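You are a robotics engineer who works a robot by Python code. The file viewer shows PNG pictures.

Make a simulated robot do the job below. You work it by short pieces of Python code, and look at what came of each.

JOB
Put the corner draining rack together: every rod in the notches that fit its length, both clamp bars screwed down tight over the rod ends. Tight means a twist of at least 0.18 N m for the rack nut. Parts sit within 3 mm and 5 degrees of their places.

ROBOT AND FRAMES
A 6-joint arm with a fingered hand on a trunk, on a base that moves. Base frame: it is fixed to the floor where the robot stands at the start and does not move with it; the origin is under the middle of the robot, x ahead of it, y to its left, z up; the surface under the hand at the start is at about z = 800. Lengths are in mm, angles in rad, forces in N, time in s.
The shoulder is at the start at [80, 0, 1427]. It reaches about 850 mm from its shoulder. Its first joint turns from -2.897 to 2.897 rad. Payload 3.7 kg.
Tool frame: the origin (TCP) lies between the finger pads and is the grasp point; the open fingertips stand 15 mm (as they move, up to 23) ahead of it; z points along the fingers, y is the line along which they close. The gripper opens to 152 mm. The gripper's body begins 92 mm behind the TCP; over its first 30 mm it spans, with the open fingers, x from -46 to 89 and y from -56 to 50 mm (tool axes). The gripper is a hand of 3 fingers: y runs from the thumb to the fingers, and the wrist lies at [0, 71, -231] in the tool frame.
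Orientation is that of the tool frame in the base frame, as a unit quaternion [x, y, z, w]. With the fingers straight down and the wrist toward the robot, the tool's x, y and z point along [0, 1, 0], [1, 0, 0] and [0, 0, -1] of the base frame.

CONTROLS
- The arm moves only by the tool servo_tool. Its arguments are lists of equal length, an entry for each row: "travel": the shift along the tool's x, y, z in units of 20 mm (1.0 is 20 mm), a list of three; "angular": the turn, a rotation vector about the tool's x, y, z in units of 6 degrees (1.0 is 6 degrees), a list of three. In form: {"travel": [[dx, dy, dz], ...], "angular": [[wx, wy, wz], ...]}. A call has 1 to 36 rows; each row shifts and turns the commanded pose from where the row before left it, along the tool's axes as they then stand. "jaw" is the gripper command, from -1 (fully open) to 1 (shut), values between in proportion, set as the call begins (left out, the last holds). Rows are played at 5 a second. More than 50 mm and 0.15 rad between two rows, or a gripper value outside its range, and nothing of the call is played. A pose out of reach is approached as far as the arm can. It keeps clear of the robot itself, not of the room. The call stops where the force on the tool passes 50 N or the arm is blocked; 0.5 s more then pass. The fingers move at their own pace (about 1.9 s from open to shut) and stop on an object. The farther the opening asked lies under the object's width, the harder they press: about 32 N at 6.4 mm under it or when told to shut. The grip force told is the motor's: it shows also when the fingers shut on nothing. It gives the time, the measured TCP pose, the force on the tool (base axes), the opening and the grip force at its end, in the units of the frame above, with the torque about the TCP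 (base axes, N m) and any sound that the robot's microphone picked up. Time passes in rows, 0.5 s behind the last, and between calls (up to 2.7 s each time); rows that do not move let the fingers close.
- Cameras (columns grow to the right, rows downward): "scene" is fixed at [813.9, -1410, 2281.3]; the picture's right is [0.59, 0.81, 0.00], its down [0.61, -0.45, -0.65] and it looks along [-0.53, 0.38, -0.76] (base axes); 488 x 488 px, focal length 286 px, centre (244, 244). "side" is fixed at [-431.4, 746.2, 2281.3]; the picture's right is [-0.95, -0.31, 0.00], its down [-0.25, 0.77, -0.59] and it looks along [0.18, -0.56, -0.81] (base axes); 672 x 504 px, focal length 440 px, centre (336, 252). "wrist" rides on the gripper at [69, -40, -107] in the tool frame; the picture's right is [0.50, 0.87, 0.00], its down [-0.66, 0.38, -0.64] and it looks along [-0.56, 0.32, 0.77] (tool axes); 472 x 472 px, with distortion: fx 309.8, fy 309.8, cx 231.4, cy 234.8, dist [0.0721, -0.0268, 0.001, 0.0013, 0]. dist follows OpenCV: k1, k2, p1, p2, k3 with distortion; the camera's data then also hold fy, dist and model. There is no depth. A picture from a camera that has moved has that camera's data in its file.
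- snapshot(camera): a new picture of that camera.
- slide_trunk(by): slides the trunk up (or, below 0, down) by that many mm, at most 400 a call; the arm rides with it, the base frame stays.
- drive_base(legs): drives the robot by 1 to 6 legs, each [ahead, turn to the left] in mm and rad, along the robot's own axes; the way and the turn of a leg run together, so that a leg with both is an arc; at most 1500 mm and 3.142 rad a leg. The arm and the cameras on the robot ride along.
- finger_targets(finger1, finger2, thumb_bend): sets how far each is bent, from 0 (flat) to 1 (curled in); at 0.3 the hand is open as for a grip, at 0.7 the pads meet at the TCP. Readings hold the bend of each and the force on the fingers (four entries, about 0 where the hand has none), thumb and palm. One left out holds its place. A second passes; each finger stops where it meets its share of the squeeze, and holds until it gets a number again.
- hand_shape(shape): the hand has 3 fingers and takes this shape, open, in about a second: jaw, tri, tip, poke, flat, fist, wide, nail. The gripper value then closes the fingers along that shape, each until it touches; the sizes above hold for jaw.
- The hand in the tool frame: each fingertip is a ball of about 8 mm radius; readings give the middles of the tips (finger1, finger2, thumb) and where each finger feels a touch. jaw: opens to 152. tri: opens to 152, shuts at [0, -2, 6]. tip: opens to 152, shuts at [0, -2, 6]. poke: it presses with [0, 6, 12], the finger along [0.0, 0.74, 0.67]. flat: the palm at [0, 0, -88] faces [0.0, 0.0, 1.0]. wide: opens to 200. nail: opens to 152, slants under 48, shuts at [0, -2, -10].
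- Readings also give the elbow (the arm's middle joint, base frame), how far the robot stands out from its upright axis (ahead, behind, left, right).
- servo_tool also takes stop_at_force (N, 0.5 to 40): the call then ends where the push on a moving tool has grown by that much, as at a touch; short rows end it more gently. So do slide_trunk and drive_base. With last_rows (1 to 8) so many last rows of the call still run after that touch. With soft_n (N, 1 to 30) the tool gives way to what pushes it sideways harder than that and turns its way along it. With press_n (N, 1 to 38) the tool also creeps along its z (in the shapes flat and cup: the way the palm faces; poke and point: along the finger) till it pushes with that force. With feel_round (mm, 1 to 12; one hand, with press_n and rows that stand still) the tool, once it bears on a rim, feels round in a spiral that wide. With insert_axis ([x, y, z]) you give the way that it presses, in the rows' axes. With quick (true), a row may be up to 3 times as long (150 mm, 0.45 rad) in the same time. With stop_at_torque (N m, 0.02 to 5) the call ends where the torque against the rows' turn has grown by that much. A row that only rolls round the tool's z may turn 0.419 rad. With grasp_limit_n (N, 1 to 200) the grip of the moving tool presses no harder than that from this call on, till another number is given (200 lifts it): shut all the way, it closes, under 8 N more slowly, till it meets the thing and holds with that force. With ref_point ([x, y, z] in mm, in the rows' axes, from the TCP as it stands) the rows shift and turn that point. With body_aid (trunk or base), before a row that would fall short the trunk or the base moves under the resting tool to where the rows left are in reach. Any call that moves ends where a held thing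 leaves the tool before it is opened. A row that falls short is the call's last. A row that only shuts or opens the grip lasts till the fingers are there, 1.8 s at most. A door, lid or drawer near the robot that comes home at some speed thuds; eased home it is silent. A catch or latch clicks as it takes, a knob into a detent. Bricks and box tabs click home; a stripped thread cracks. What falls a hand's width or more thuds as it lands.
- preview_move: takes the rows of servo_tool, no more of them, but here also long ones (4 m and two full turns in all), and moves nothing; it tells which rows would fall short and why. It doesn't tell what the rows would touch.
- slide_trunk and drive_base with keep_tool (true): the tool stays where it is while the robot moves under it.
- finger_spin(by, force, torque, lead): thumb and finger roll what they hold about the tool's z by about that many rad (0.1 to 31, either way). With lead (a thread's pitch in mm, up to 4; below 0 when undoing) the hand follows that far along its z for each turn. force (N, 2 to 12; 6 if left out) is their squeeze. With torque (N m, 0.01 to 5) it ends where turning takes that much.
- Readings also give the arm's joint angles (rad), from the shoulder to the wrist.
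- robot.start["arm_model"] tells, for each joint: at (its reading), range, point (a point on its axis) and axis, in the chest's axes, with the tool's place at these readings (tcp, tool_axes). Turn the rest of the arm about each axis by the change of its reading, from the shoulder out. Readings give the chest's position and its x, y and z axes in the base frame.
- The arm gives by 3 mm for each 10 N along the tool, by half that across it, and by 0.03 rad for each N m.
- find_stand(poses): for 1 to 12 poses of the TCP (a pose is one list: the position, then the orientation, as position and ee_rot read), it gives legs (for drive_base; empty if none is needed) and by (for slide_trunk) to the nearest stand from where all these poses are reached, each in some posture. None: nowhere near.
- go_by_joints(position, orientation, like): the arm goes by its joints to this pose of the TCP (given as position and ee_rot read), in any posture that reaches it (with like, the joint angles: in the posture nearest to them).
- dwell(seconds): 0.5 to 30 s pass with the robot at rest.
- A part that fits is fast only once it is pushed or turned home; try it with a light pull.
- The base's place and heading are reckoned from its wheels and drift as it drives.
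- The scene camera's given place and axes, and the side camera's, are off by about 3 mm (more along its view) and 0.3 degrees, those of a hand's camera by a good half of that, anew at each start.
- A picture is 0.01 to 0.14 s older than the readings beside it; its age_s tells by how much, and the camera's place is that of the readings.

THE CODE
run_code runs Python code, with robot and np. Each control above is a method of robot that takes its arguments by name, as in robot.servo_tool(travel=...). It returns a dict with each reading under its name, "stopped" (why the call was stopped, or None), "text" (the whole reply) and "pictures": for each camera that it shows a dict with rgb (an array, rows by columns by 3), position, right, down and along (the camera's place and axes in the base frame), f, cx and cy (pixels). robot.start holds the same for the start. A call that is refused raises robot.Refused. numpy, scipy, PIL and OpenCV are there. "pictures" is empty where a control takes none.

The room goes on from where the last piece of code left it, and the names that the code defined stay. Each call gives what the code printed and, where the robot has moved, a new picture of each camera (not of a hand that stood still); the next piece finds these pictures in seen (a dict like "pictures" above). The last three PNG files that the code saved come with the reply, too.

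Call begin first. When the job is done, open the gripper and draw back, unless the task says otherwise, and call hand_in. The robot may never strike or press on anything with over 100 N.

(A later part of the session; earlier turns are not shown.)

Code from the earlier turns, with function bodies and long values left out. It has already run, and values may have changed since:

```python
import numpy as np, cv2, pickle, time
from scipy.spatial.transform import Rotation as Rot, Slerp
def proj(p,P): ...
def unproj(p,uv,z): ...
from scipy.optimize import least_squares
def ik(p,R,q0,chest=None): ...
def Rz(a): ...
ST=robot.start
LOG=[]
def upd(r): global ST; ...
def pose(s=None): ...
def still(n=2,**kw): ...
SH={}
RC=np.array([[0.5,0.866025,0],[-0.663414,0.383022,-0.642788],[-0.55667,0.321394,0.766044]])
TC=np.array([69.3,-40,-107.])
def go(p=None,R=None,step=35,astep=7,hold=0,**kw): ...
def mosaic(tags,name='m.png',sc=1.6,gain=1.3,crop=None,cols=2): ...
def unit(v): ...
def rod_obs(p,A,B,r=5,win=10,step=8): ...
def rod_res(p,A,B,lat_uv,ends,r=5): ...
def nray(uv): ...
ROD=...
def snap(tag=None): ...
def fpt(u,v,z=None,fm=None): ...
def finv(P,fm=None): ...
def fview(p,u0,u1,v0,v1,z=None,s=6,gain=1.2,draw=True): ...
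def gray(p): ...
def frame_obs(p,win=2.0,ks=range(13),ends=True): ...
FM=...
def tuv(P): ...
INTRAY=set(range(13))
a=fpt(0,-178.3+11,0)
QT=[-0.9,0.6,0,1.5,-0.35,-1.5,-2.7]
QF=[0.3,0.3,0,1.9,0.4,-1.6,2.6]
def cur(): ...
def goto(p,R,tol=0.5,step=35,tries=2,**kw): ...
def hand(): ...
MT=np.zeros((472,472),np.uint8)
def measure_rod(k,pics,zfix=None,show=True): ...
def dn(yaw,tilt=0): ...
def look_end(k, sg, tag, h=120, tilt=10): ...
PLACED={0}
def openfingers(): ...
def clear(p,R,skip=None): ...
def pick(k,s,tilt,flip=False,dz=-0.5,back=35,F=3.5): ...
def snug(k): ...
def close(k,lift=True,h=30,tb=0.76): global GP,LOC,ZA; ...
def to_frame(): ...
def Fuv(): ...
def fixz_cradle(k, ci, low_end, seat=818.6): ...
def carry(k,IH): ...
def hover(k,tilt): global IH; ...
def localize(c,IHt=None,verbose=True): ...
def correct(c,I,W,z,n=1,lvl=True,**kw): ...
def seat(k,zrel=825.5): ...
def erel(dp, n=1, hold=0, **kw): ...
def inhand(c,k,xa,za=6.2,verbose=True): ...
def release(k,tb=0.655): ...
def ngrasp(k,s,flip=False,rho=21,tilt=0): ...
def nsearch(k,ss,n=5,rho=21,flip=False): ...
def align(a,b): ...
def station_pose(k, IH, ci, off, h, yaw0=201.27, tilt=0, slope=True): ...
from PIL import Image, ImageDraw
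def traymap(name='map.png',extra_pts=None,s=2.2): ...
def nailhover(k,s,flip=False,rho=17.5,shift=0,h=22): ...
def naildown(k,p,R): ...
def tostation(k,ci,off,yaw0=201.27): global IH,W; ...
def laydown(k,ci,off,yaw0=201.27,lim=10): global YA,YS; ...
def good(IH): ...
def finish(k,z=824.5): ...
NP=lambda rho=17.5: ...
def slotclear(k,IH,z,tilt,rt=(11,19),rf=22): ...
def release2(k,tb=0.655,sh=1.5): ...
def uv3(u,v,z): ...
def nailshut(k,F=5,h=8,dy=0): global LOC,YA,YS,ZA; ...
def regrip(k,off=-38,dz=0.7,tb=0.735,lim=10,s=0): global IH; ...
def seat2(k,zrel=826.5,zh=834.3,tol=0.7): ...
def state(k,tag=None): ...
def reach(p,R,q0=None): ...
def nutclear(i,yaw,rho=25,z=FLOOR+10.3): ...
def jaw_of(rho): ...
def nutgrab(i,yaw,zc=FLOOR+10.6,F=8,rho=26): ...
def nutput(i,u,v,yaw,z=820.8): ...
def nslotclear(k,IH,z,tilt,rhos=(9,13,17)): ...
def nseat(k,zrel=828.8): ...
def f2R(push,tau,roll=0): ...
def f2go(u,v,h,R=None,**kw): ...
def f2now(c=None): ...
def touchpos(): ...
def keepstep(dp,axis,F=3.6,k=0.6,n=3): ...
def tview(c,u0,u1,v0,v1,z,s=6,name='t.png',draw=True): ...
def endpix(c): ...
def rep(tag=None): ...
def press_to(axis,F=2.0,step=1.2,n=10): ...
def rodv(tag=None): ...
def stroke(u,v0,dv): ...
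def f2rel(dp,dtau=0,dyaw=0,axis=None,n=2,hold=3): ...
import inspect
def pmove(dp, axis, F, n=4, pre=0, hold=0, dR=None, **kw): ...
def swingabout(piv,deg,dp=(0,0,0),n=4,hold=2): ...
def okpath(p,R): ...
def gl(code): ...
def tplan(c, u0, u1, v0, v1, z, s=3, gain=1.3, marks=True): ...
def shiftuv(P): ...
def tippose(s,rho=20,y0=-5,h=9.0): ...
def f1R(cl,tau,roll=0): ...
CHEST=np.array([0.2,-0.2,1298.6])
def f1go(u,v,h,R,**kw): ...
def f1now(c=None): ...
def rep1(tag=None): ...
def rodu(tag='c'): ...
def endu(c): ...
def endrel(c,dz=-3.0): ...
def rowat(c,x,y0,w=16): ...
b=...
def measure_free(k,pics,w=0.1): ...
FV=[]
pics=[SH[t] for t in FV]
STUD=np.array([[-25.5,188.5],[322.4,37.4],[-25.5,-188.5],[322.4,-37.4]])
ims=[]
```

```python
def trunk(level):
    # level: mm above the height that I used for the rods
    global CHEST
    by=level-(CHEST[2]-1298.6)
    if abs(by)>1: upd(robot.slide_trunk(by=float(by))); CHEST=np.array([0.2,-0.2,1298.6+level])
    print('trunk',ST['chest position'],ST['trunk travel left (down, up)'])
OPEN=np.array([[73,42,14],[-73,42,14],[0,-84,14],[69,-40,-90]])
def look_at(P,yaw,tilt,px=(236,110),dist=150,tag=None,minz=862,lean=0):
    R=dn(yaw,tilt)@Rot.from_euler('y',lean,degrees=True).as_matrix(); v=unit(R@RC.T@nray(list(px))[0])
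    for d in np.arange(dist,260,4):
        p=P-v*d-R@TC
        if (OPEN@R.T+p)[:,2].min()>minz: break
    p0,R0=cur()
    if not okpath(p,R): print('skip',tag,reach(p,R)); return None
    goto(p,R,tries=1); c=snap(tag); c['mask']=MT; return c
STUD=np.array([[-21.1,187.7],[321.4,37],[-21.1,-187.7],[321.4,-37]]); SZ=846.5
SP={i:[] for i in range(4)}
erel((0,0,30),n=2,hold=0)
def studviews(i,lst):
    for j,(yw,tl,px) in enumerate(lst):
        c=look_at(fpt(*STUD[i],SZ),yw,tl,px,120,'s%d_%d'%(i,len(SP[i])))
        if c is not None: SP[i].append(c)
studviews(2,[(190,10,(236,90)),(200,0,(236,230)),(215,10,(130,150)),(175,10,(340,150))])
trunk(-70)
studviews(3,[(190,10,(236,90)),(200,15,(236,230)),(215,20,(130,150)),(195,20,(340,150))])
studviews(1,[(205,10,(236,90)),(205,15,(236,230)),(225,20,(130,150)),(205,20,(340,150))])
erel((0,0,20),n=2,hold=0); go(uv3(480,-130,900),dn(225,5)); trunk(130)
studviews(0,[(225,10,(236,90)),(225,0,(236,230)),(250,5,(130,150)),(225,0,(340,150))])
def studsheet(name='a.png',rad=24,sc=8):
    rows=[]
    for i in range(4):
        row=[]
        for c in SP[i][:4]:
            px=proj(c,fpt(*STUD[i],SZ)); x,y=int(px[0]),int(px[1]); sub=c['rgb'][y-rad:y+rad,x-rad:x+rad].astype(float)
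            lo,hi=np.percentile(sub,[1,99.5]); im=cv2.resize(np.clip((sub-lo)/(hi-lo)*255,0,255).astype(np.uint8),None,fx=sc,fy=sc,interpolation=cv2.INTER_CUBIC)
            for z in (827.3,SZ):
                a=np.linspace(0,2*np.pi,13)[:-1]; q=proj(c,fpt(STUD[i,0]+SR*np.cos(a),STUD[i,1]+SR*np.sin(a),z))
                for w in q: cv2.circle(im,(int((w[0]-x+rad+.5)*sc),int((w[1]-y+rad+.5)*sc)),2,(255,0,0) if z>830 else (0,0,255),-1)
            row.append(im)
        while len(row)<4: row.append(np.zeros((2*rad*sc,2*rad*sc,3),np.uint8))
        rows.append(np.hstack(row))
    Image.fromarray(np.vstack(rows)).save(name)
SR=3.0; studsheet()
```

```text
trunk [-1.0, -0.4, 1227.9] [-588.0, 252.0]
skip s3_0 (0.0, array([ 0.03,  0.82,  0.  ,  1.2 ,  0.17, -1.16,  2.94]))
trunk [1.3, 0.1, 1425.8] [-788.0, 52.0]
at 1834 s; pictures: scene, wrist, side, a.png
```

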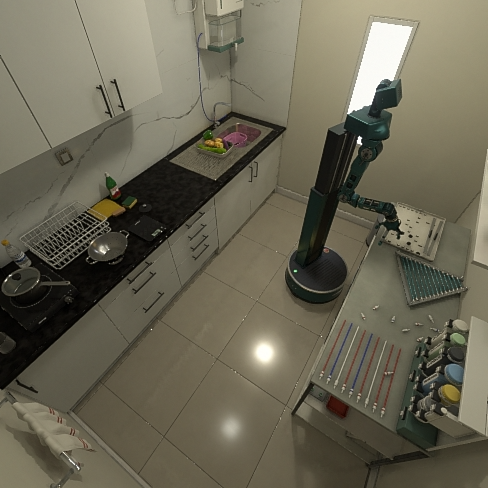

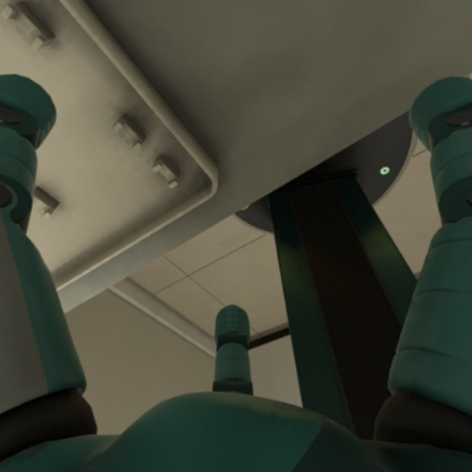

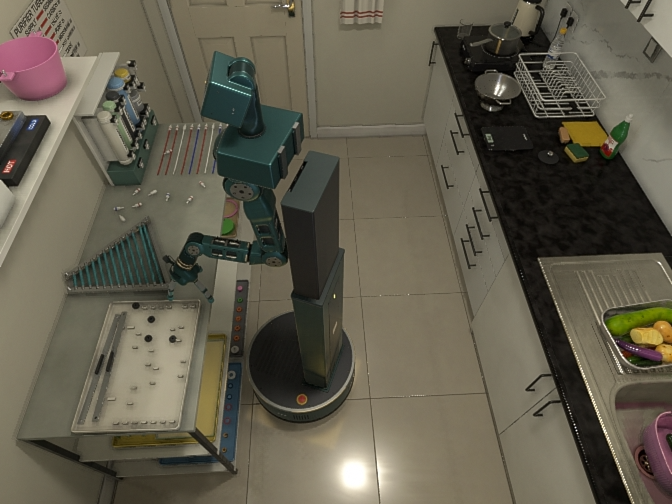

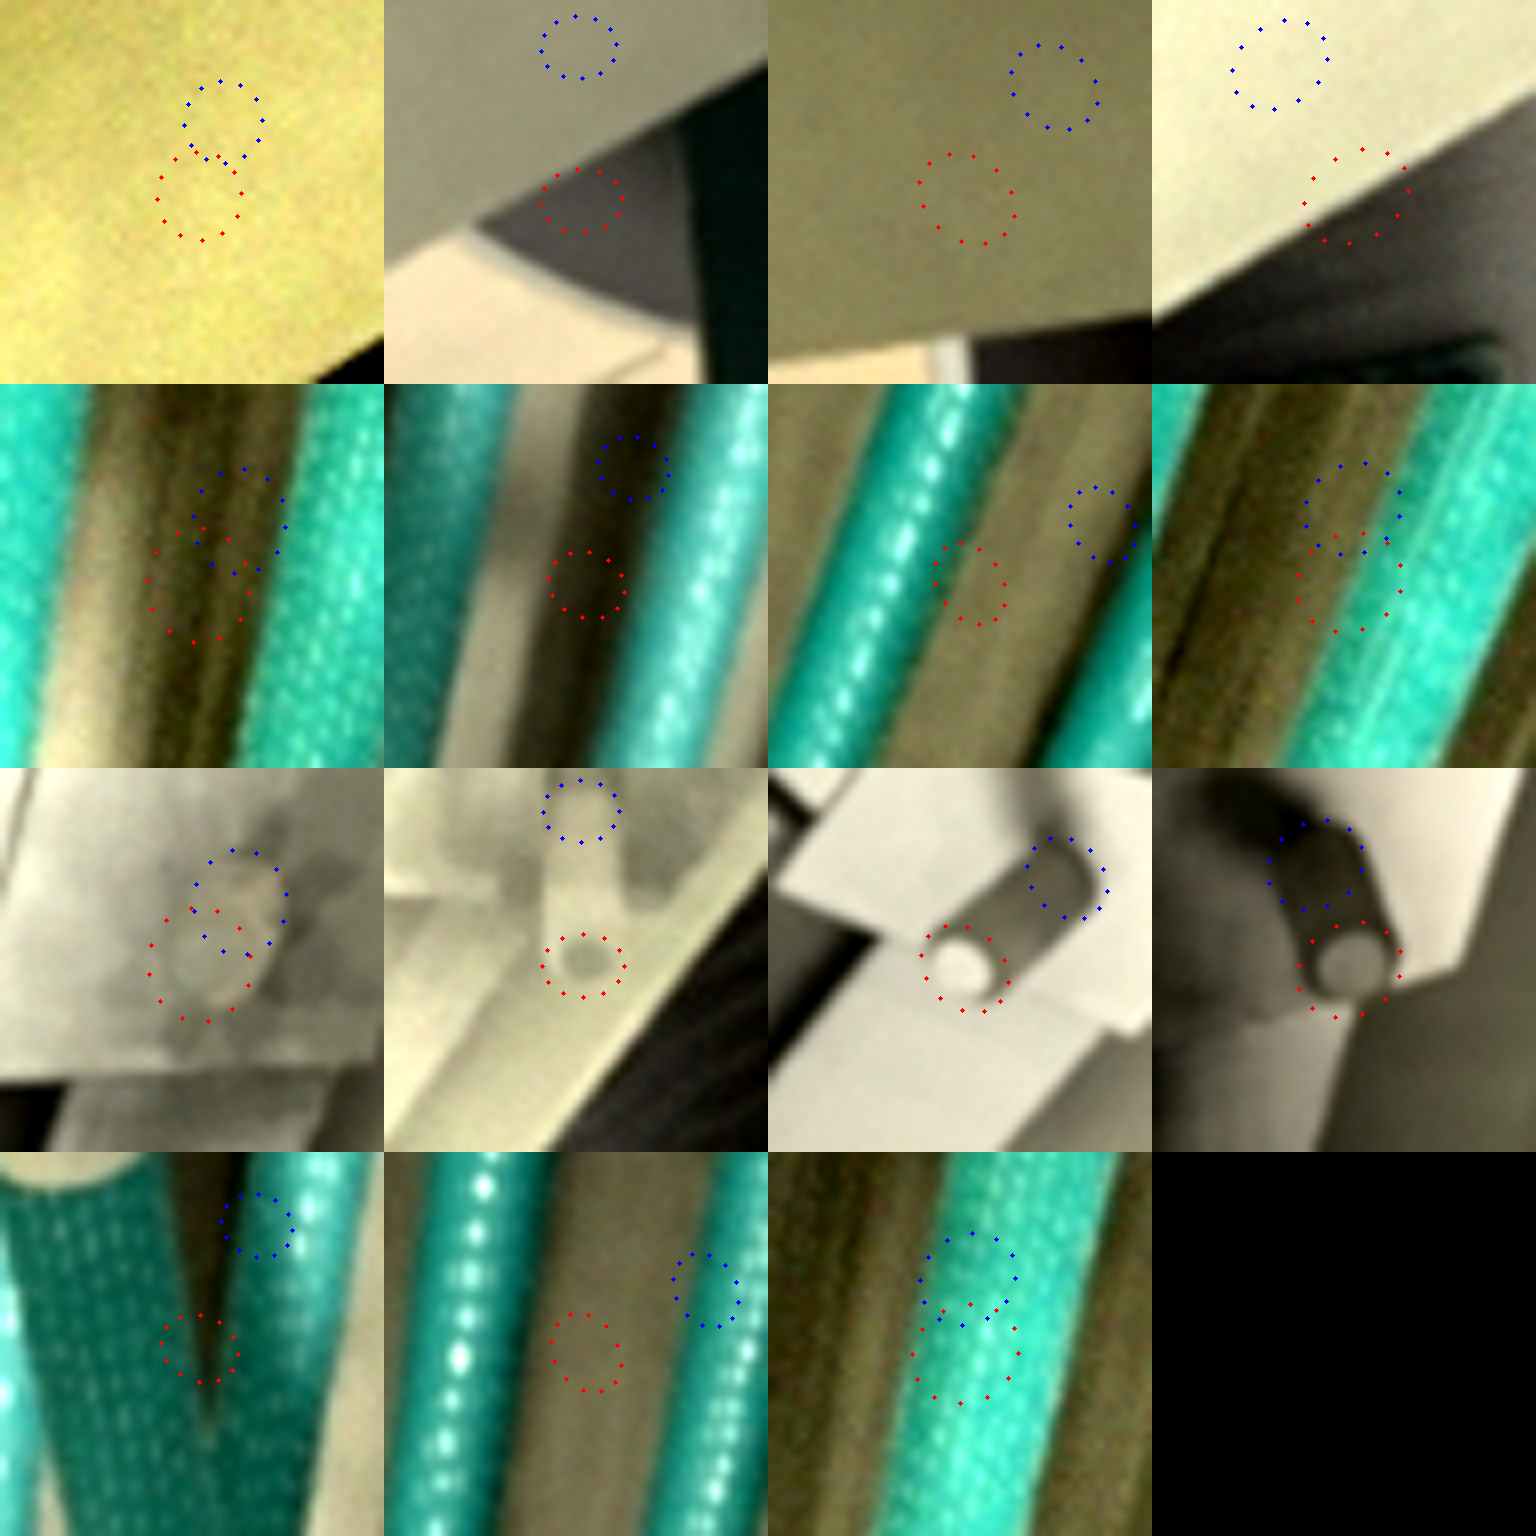

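```python
for l in LOG[-24:]:
    if isinstance(l,dict): print({k:l.get(k) for k in ('clock','position','force','stopped','finger forces')})
    else: print(str(l)[:260].replace('\n',' | '))
s=robot.snapshot(camera='side')['pictures']['side']; s0=robot.start['pictures']['side']
Image.fromarray(np.hstack([cv2.resize(x['rgb'][110:450,40:270],None,fx=3.5,fy=3.5,interpolation=cv2.INTER_CUBIC) for x in (s0,s)])).save('a.png')
mosaic(['s2_3','s3_0','s3_1','s3_2','s1_0','s1_1','s1_2','s1_3'],'b.png',sc=1,cols=4)
```

```text
{'clock': 1800.7, 'position': [602.5, -90.2, 894.0], 'force': [0.0, 0.0, 0.4], 'stopped': None, 'finger forces': [0.0, 0.0, 0.1, 0.0, 0.0, 0.0]}
{'clock': 1801.7, 'position': [544.0, -150.0, 894.4], 'force': [-0.5, -0.2, -0.6], 'stopped': None, 'finger forces': [0.0, 0.1, 0.1, 0.0, 0.0, 0.1]}
{'clock': 1803.1, 'position': [486.0, -203.7, 895.6], 'force': [-0.3, 0.1, -0.1], 'stopped': None, 'finger forces': [0.0, 0.0, 0.0, 0.1, 0.1, 0.0]}
{'clock': 1804.2, 'position': [429.5, -266.2, 894.7], 'force': [0.2, 0.3, 0.0], 'stopped': None, 'finger forces': [0.1, 0.0, 0.0, 0.0, 0.0, 0.0]}
{'clock': 1805.0, 'position': [429.7, -265.9, 923.5], 'force': [0.0, -0.2, -0.2], 'stopped': None, 'finger forces': [0.0, 0.0, 0.1, 0.0, 0.0, 0.0]}
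{'clock': 1805.9, 'position': [445.6, -263.1, 885.6], 'force': [0.2, -0.2, -0.9], 'stopped': None, 'finger forces': [0.0, 0.0, 0.0, 0.0, 0.0, 0.0]}
{'clock': 1807.2, 'position': [503.1, -311.7, 875.6], 'force': [-0.2, -0.6, 0.2], 'stopped': None, 'finger forces': [0.0, 0.1, 0.0, 0.0, 0.1, 0.0]}
{'clock': 1808.4, 'position': [441.5, -342.1, 885.9], 'force': [-0.4, 0.6, 0.4], 'stopped': None, 'finger forces': [0.0, 0.1, 0.1, 0.0, 0.1, 0.1]}
{'clock': 1810.2, 'position': [510.4, -258.8, 885.8], 'force': [0.1, 0.2, 0.4], 'stopped': None, 'finger forces': [0.1, 0.0, 0.0, 0.0, 0.0, 0.0]}
{'clock': 1811.6, 'position': [508.4, -259.8, 819.1], 'force': [-5.1, -0.3, 7.6], 'stopped': None, 'finger forces': [3.5, 7.1, 0.0, 0.0, 0.1, 0.0]}
{'clock': 1814.5, 'position': [758.4, -66.9, 881.3], 'force': [-12.5, -12.8, -4.8], 'stopped': None, 'finger forces': [0.0, 18.7, 0.1, 0.0, 0.0, 0.1]}
{'clock': 1816.0, 'position': [705.6, -84.6, 894.8], 'force': [-0.8, 0.1, -0.2], 'stopped': None, 'finger forces': [0.0, 0.0, 0.1, 0.0, 0.1, 0.0]}
{'clock': 1817.6, 'position': [755.3, 15.2, 889.1], 'force': [0.5, 0.4, 0.1], 'stopped': None, 'finger forces': [0.1, 0.0, 0.1, 0.1, 0.1, 0.0]}
{'clock': 1818.9, 'position': [677.0, 60.7, 886.9], 'force': [0.1, -0.2, 0.3], 'stopped': None, 'finger forces': [0.0, 0.1, 0.0, 0.0, 0.1, 0.1]}
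{'clock': 1820.2, 'position': [738.6, 16.5, 890.0], 'force': [-0.7, -0.4, 0.3], 'stopped': None, 'finger forces': [0.1, 0.0, 0.0, 0.0, 0.1, 0.0]}
{'clock': 1821.4, 'position': [687.5, -32.3, 890.3], 'force': [0.0, 0.2, -0.1], 'stopped': None, 'finger forces': [0.0, 0.0, 0.1, 0.1, 0.0, 0.0]}
{'clock': 1822.7, 'position': [719.2, 84.7, 890.8], 'force': [0.5, 0.8, -0.4], 'stopped': None, 'finger forces': [0.0, 0.0, 0.0, 0.0, 0.1, 0.0]}
{'clock': 1823.6, 'position': [719.5, 85.8, 910.7], 'force': [0.6, -0.5, 1.0], 'stopped': None, 'finger forces': [0.0, 0.1, 0.0, 0.0, 0.0, 0.0]}
{'clock': 1825.4, 'position': [494.2, 52.8, 898.3], 'force': [-0.5, -1.2, -0.4], 'stopped': None, 'finger forces': [0.0, 0.0, 0.0, 0.0, 0.1, 0.0]}
{'clock': 1828.4, 'position': [495.5, 54.8, 1098.7], 'force': [-0.1, -0.4, 0.0], 'stopped': None, 'finger forces': [0.0, 0.0, 0.0, 0.1, 0.0, 0.0]}
{'clock': 1830.5, 'position': [319.8, 62.4, 912.8], 'force': [0.6, -0.6, 0.6], 'stopped': None, 'finger forces': [0.0, 0.0, 0.0, 0.1, 0.0, 0.1]}
{'clock': 1831.6, 'position': [372.4, 51.7, 877.0], 'force': [0.5, 0.0, 0.1], 'stopped': None, 'finger forces': [0.0, 0.0, 0.1, 0.0, 0.0, 0.0]}
{'clock': 1832.9, 'position': [337.1, 1.1, 881.4], 'force': [-0.7, 0.0, 0.2], 'stopped': None, 'finger forces': [0.0, 0.0, 0.1, 0.0, 0.0, 0.0]}
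{'clock': 1834.4, 'position': [338.4, 109.3, 876.5], 'force': [-0.5, -0.6, -0.2], 'stopped': None, 'finger forces': [0.1, 0.0, 0.0, 0.1, 0.1, 0.1]}
at 1834 s; pictures: a.png, b.png
```

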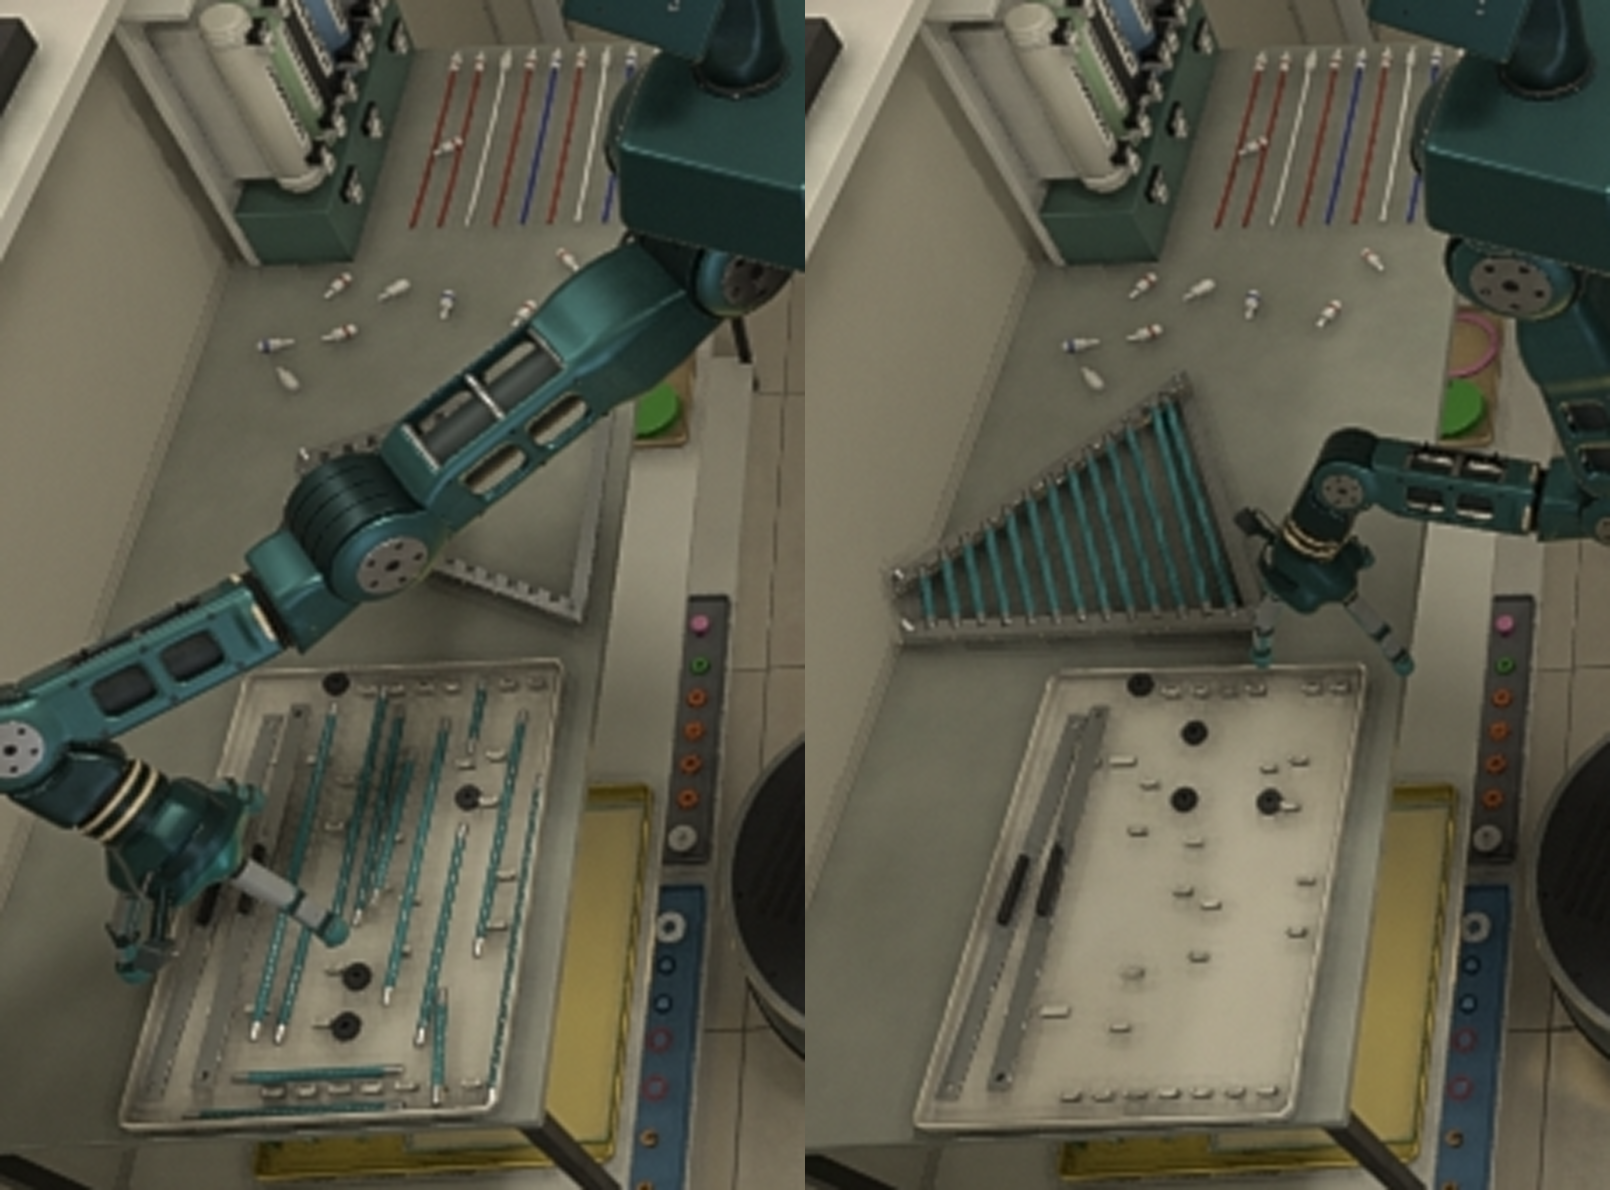

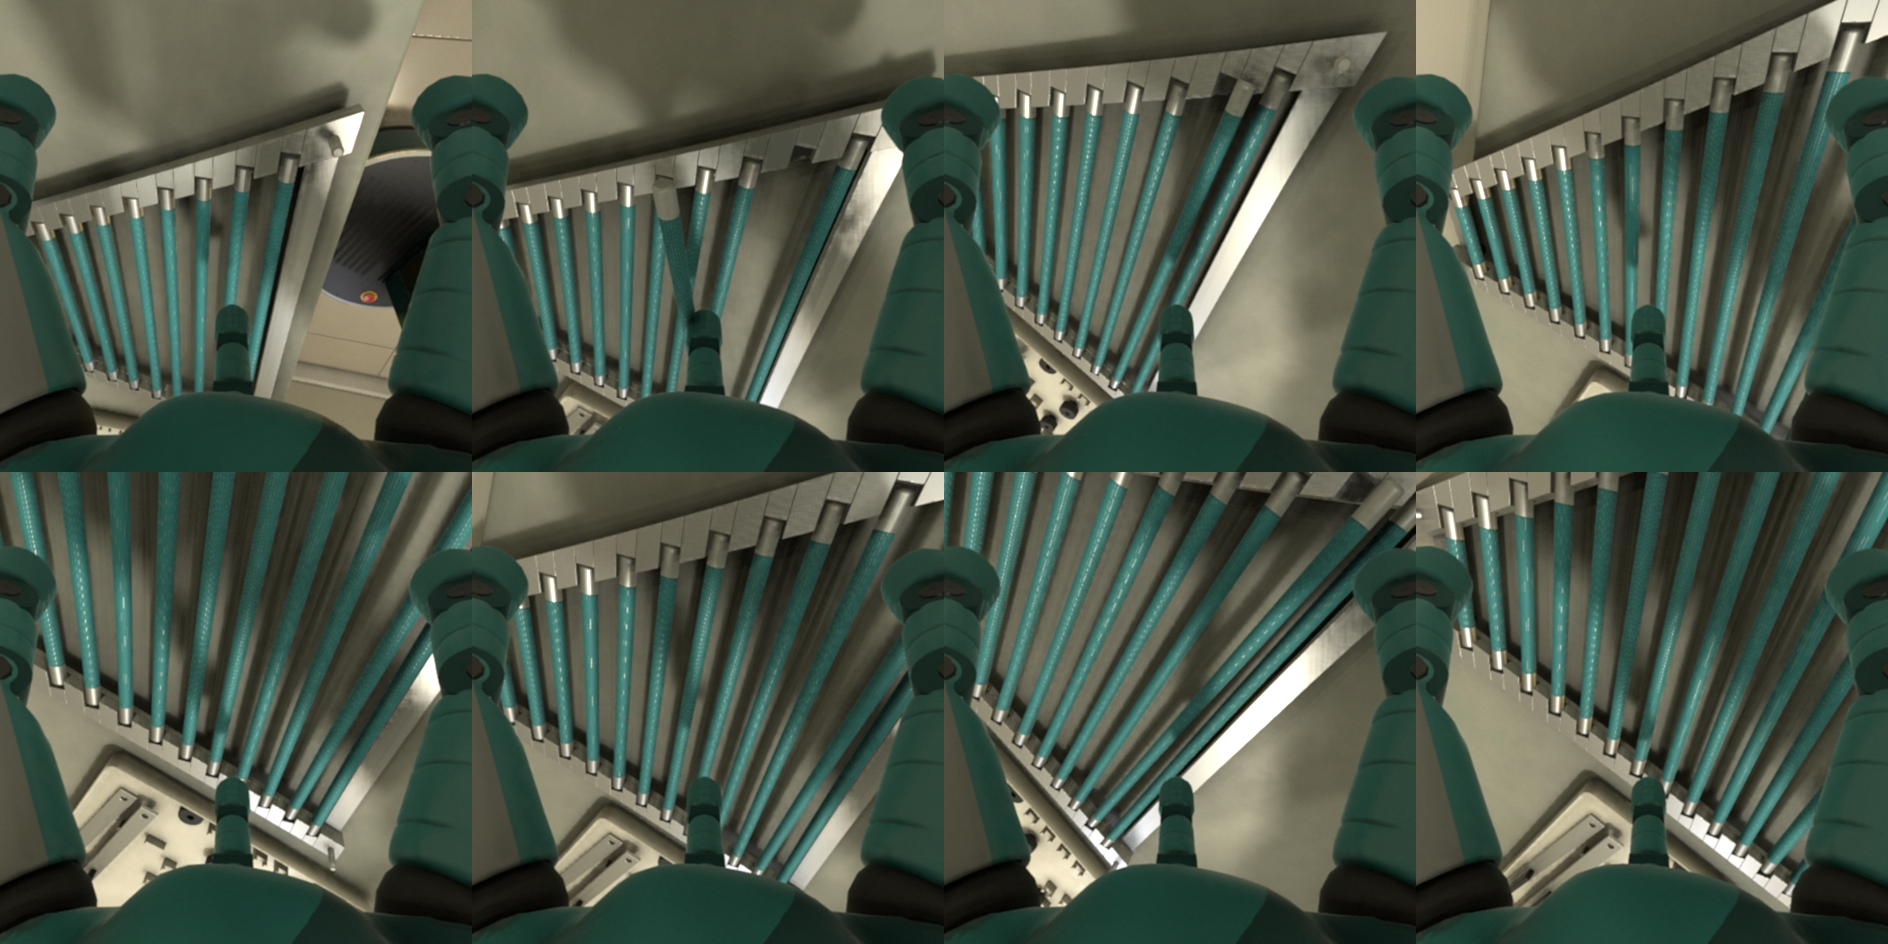

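```python
def trunk(level,zmin=915):
    # level: mm above the height that I used for the rods; the tool is first raised so that it never ends under zmin
    global CHEST
    by=level-(CHEST[2]-1298.6)
    if abs(by)>1:
        z=pose()[0][2]; need=zmin-min(by,0)
        if z<need-1: p,R=pose(); goto([p[0],p[1],need],R,tries=1)
        assert pose()[0][2]+min(by,0)>zmin-3
        upd(robot.slide_trunk(by=float(by))); CHEST=np.array([0.2,-0.2,1298.6+level])
    print('trunk',ST['chest position'],ST['trunk travel left (down, up)'],'tool z',pose()[0][2])
FM0=FM.copy()
p,R=pose(); goto([p[0],p[1],940],R,tries=1); go(uv3(480,-160,1000),dn(215,12)); trunk(0,zmin=940)
G=[]
for i,(u,v,yw) in enumerate([(520,-130,220),(640,-170,215),(620,-330,205),(520,-400,195)]):
    p=uv3(u,v,960); R=dn(yw,22)
    if okpath(p,R): goto(p,R,tries=1); c=snap('g%d'%i); c['mask']=MT; G.append(c)
    else: print('skip',i,reach(p,R))
mosaic(['g%d'%i for i in range(len(G))],sc=1.8)
```

```text
trunk [-0.3, -1.1, 1299.6] [-658.0, 182.0] tool z 938.5
at 1846 s; pictures: scene, wrist, side, m.png
```

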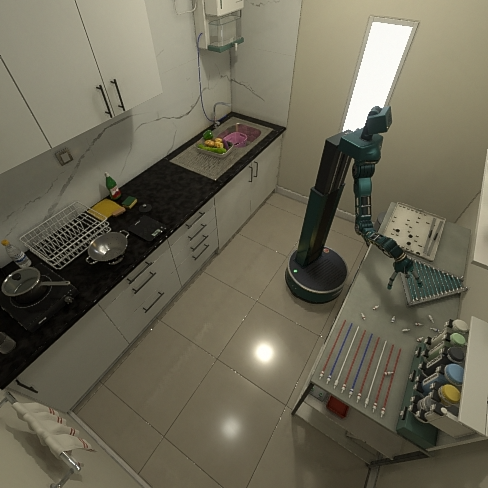

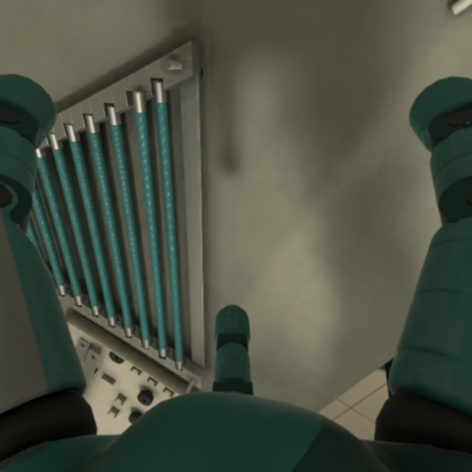

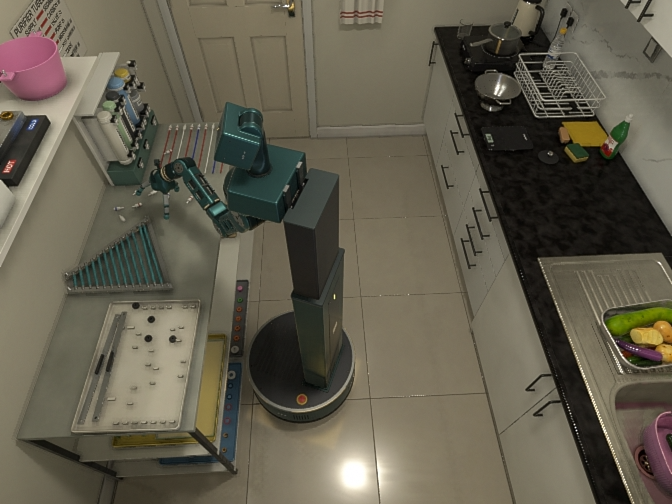

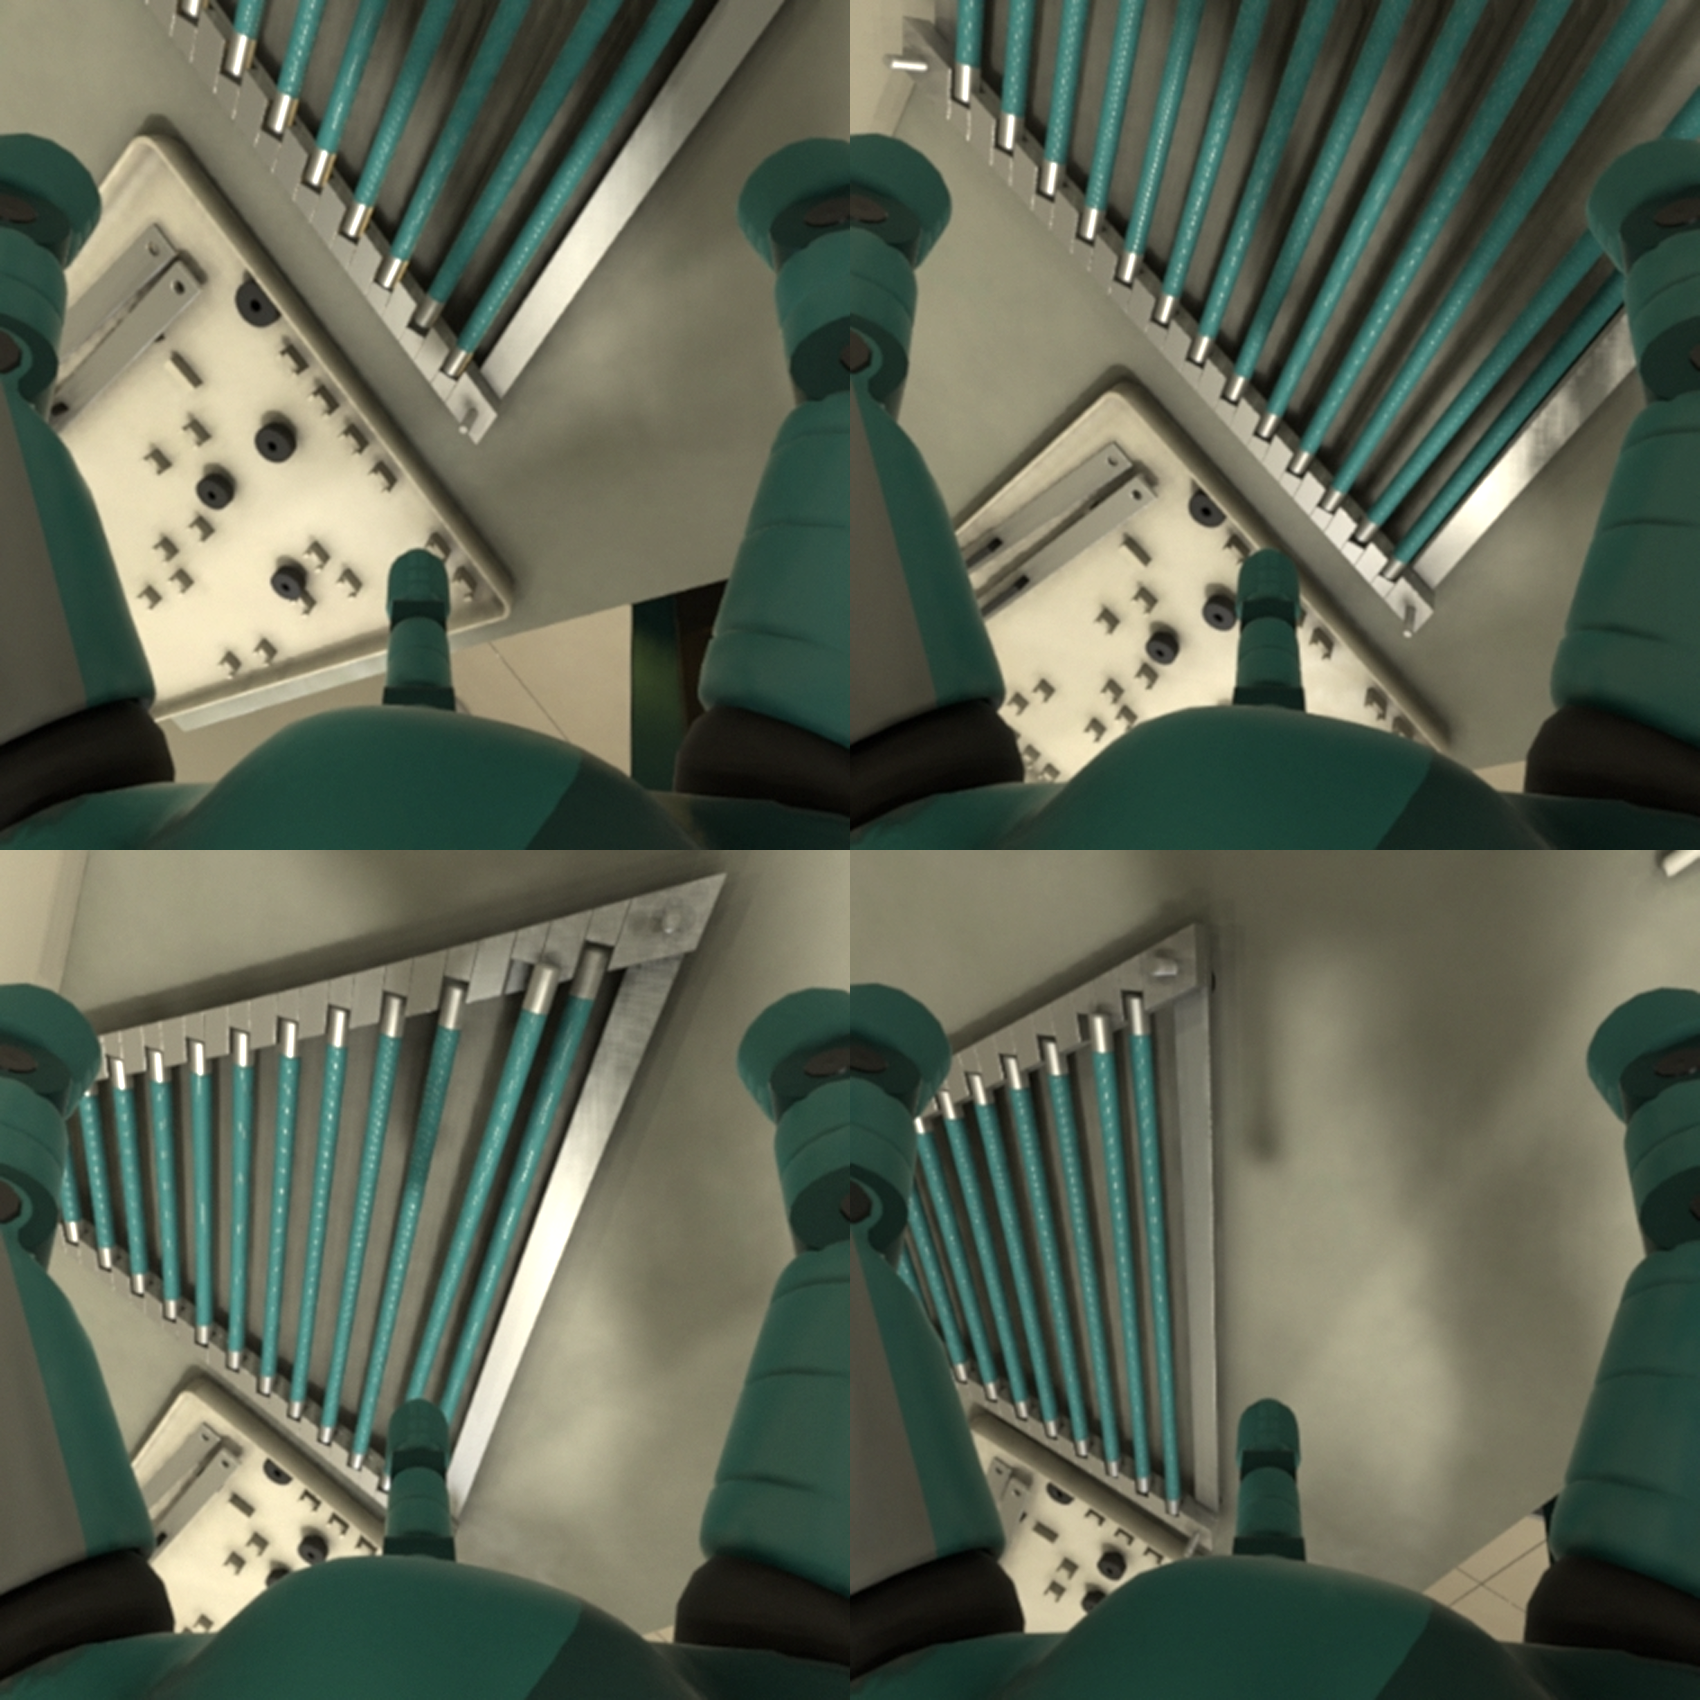

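```python
def fitFM(pics,iters=3,wins=(3,2,1.3)):
    global FM
    for win in wins:
        O=[]
        for c in pics:
            gray(c); O+=[(o[1],o[3],unproj(c,o[4],FM[3])) for o in frame_obs(c,win,ends=False)]
        E=[]
        for k in range(13):
            if k not in PLACED: continue
            hl=(322-22*k-0.9)/2; A=fpt(k*FM[4],hl,823.1); B=fpt(k*FM[4],-hl,823.1)
            for c in pics:
                o=rod_obs(c,A,B,r=4.7,win=8,step=14)
                if len(o[0])>0 and len(o[1])>0: E.append((k,hl,c,o))
        def f(x):
            fm=FM.copy(); fm[:3]=x
            r=[finv(P,fm)[0]-(k*FM[4]+du*FM[7]/2) for k,du,P in O]; out=[np.array(r)/0.3]
            for k,hl,c,o in E:
                rr=rod_res(c,fpt(k*FM[4],hl,823.1,fm),fpt(k*FM[4],-hl,823.1,fm),[l[3] for l in o[0]],o[1],4.7); out.append(rr[-len(o[1]):]/1.0)
            return np.concatenate(out)
        r=least_squares(f,FM[:3],loss='soft_l1',f_scale=1); FM=FM.copy(); FM[:3]=r.x
    print('FM',FM[:3],'uv',tuv(fpt(0,0)),'n',len(O),len(E),'rms %.2f'%np.sqrt(np.mean(r.fun**2)))
def initFM(P,ids):
    global FM
    P=np.array(P)[:,:2]; S=STUD[ids]; a=P-P.mean(0); b=S-S.mean(0); th=np.arctan2((b[:,0]*a[:,1]-b[:,1]*a[:,0]).sum(),(a*b).sum())
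    Rm=np.array([[np.cos(th),-np.sin(th)],[np.sin(th),np.cos(th)]]); FM=FM.copy(); FM[:2]=P.mean(0)-Rm@S.mean(0); FM[2]=np.degrees(th); print(FM[:3],(fpt(S[:,0],S[:,1])[:,:2]-P).ravel())
initFM([unproj(SH['g0'],np.array([257.3,238.4]),SZ),unproj(SH['g1'],np.array([23.9,36.1]),SZ),unproj(SH['g2'],np.array([371.7,41.2]),SZ)],[0,1,2])
PLACED.discard(1); fitFM(G)
print('studs uv',tuv(fpt(STUD[:,0],STUD[:,1])).round(1).tolist(),'was',tuv(fpt(STUD[:,0],STUD[:,1],None,FM0)).round(1).tolist())
ROD[1]=np.array([fpt(25,150,823.5),fpt(16.5,-148,832)]); I=measure_free if False else None
measure_rod(1,G); print([finv(P).round(1) for P in ROD[1]])
Image.fromarray(np.hstack([fview(SH['g2'],-50,110,-215,-90,s=5),fview(SH['g0'],-50,110,90,215,s=5)])).save('a.png')
```

```text
[611.1  -11.5   45.26] [-1.68 -1.54  2.74  3.02 -1.06 -1.47]
FM [613.27 -11.44  45.25] uv [ 567.35 -233.13] n 21 27 rms 1.32
studs uv [[471.8, -70.2], [846.0, -68.7], [624.3, -413.2], [876.0, -136.3]] was [[337.8, -71.0], [680.3, -221.6], [337.8, -446.4], [680.3, -295.6]]
rod 1 moved [ 2.02 -1.99  0.18  1.3  -3.63  0.06] uv [ 530.39  -88.51  642.46 -365.51] n [(14, [0]), (9, [0]), (4, [1]), (22, [0, 1])] rms 0.27
[array([ 25. , 147.2, 823.7]), array([  14.8, -151.5,  832.1])]
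at 1846 s; pictures: a.png
```

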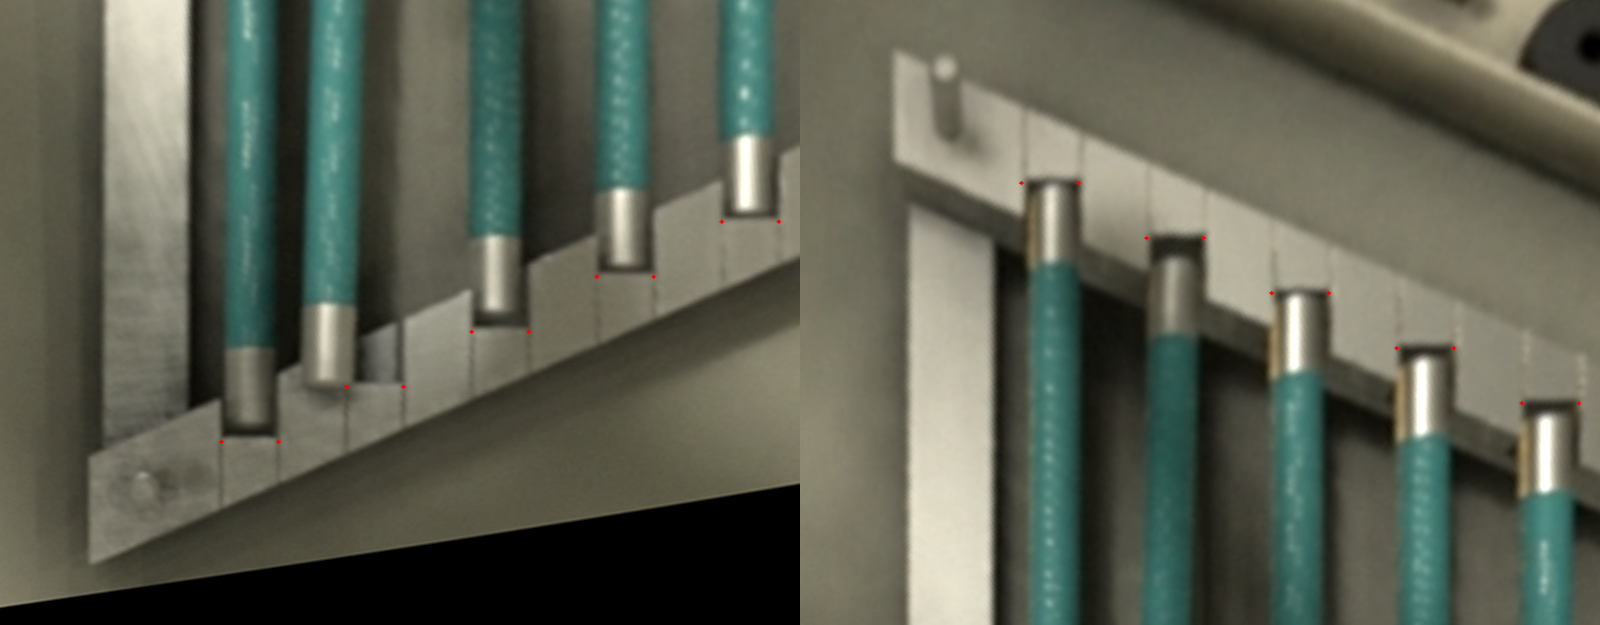

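```python
sd=robot.snapshot(camera='side')['pictures']['side']
def sideuv(px,z=805):
    d=np.array(sd['along'])+np.array(sd['right'])*(px[0]-sd['cx'])/sd['f']+np.array(sd['down'])*(px[1]-sd['cy'])/sd['f']; o=np.array(sd['position']); return tuv(o+d*(z-o[2])/d[2])
FIT=np.array([sideuv(((x-805)/3.5+40,y/3.5+110)) for x,y in ((1092,378),(1078,345),(1143,333),(1142,285),(1198,290),(1251,305),(1330,312),(1372,258))]); print(FIT.round())
OUT=np.array([[-32,203],[-32,-203],[333,-42],[333,42]])
def simpull(st,i,tgt,rho=165,com=(115,0)):
    # st: (u,v,theta) of the frame origin in table coordinates
    st=np.array(st,float); path=[]
    for it in range(400):
        c,s=np.cos(st[2]),np.sin(st[2]); Rm=np.array([[c,-s],[s,c]]); C=st[:2]+Rm@com; S=st[:2]+Rm@STUD[i]; e=np.array(tgt)-S
        if np.linalg.norm(e)<0.5: break
        vp=unit(e)*min(2,np.linalg.norm(e)); r=S-C; rp=np.array([-r[1],r[0]]); f=np.linalg.solve(np.eye(2)+np.outer(rp,rp)/rho**2,vp); w=rp@f/rho**2
        st[2]+=w; c,s=np.cos(st[2]),np.sin(st[2]); Rm=np.array([[c,-s],[s,c]]); st[:2]=C+f-Rm@com; path.append(st[:2]+OUT@Rm.T)
    P=np.array(path); print('  pull',i,tgt,'-> origin',st[:2].round(),'turn %.1f'%np.degrees(st[2]),'studs',(st[:2]+STUD[[0,2]]@Rm.T).round().tolist(),'u range',P[...,0].min().round(),P[...,0].max().round(),'v range',P[...,1].min().round(),P[...,1].max().round()); return st
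st0=np.r_[tuv(fpt(0,0)),np.radians(FM[2]-21.27)]
for rho in (130,170):
    print(rho); s=simpull(st0,2,(520,-462),rho); s=simpull(s,0,(380,-85),rho); s=simpull(s,2,(360,-452),rho); s=simpull(s,0,(347,-74),rho); s=simpull(s,2,(347,-448),rho)
```

```text
[[ 740. -448.]
 [ 770. -504.]
 [ 692. -521.]
 [ 711. -606.]
 [ 636. -593.]
 [ 562. -563.]
 [ 458. -545.]
 [ 416. -640.]]
130
  pull 2 (520, -462) -> origin [ 513. -273.] turn 8.7 studs [[463.0, -91.0], [520.0, -462.0]] u range 450.0 888.0 v range -479.0 -61.0
  pull 0 (380, -85) -> origin [ 458. -257.] turn 18.0 studs [[380.0, -85.0], [496.0, -442.0]] u range 365.0 847.0 v range -478.0 -74.0
  pull 2 (360, -452) -> origin [ 392. -266.] turn -3.3 studs [[382.0, -77.0], [360.0, -452.0]] u range 348.0 787.0 v range -467.0 -59.0
  pull 0 (347, -74) -> origin [ 374. -261.] turn 1.7 studs [[347.0, -74.0], [358.0, -449.0]] u range 336.0 726.0 v range -467.0 -59.0
  pull 2 (347, -448) -> origin [ 369. -260.] turn -0.1 studs [[348.0, -73.0], [347.0, -448.0]] u range 336.0 707.0 v range -465.0 -57.0
170
  pull 2 (520, -462) -> origin [ 506. -274.] turn 10.7 studs [[451.0, -93.0], [520.0, -462.0]] u range 437.0 888.0 v range -479.0 -61.0
  pull 0 (380, -85) -> origin [ 455. -258.] turn 17.0 studs [[380.0, -85.0], [490.0, -444.0]] u range 365.0 840.0 v range -479.0 -74.0
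  pull 2 (360, -452) -> origin [ 384. -265.] turn -0.7 studs [[365.0, -77.0], [360.0, -452.0]] u range 349.0 785.0 v range -467.0 -61.0
  pull 0 (347, -74) -> origin [ 373. -261.] turn 1.3 studs [[347.0, -74.0], [356.0, -449.0]] u range 336.0 716.0 v range -467.0 -59.0
  pull 2 (347, -448) -> origin [ 368. -260.] turn 0.1 studs [[347.0, -73.0], [347.0, -448.0]] u range 336.0 705.0 v range -465.0 -57.0
at 1846 s; pictures: none, as the robot has not moved
```

```python
trunk(-100,zmin=925)
S=fpt(*STUD[2],845.5); R=dn(188,0); print(reach(S,R),reach(uv3(520,-455,845.5),R),reach(S+[0,0,50],R))
still(6,jaw=jaw_of(22),grasp_limit_n=20); hand()
def studpic(i,tag):
    c=snap(tag); px=proj(c,fpt(*STUD[i],SZ)); x,y=int(px[0]),int(px[1]); rad=30; sc=7
    sub=c['rgb'][y-rad:y+rad,x-rad:x+rad].astype(float); lo,hi=np.percentile(sub,[1,99.5]); im=cv2.resize(np.clip((sub-lo)/(hi-lo)*255,0,255).astype(np.uint8),None,fx=sc,fy=sc,interpolation=cv2.INTER_CUBIC)
    for z in (827.3,SZ):
        a=np.linspace(0,2*np.pi,13)[:-1]; q=proj(c,fpt(STUD[i,0]+SR*np.cos(a),STUD[i,1]+SR*np.sin(a),z))
        for w in q: cv2.circle(im,(int((w[0]-x+rad+.5)*sc),int((w[1]-y+rad+.5)*sc)),2,(255,0,0) if z>830 else (0,0,255),-1)
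    return im
goto(S+[0,0,60],R,tries=1); a=studpic(2,'a'); goto(S+[0,0,22],R,step=15); b=studpic(2,'b'); Image.fromarray(np.hstack([a,b])).save('a.png'); print(ST['elbow'])
```

```text
trunk [-0.1, -0.1, 1198.3] [-558.0, 282.0] tool z 925.3
(7.3, array([ 0.28,  1.26,  0.  ,  0.24,  0.35, -0.85,  2.58])) (0.0, array([ 0.46,  0.94,  0.  ,  0.95,  0.38, -1.3 ,  2.56])) (1.9, array([ 0.28,  1.35,  0.  ,  0.24,  0.33, -0.95,  2.62]))
   tips [[19.2, 11.1, 6.3], [-19.0, 11.3, 5.5], [0.6, -22.4, 5.4]] ff [0.1, 0.0, 0.0, 0.0, 0.0, 0.0] gap 27.6 gf 0.1 meanF [-0.01, 0.03, -0.06]
Traceback (most recent call last):
  File "code250", line 11, in <module>
    goto(S+[0,0,60],R,tries=1); a=studpic(2,'a'); goto(S+[0,0,22],R,step=15); b=studpic(2,'b'); Image.fromarray(np.hstack([a,b])).save('a.png'); print(ST['elbow'])
    ~~~~^^^^^^^^^^^^^^^^^^^^^^
  File "code28", line 20, in goto
    if w>1.0 or dq>0.6: raise Exception('path bad %s %s %s'%(w,dq,q))
                        ^^^^^^^^^^^^^^^^^^^^^^^^^^^^^^^^^^^^^^^^^^^^^
Exception: path bad 0.9083330958763935 0.7240615298777472 [ 0.28  1.37  0.    0.24  0.32 -0.97  2.62]
at 1852 s; pictures: scene, wrist, side
```

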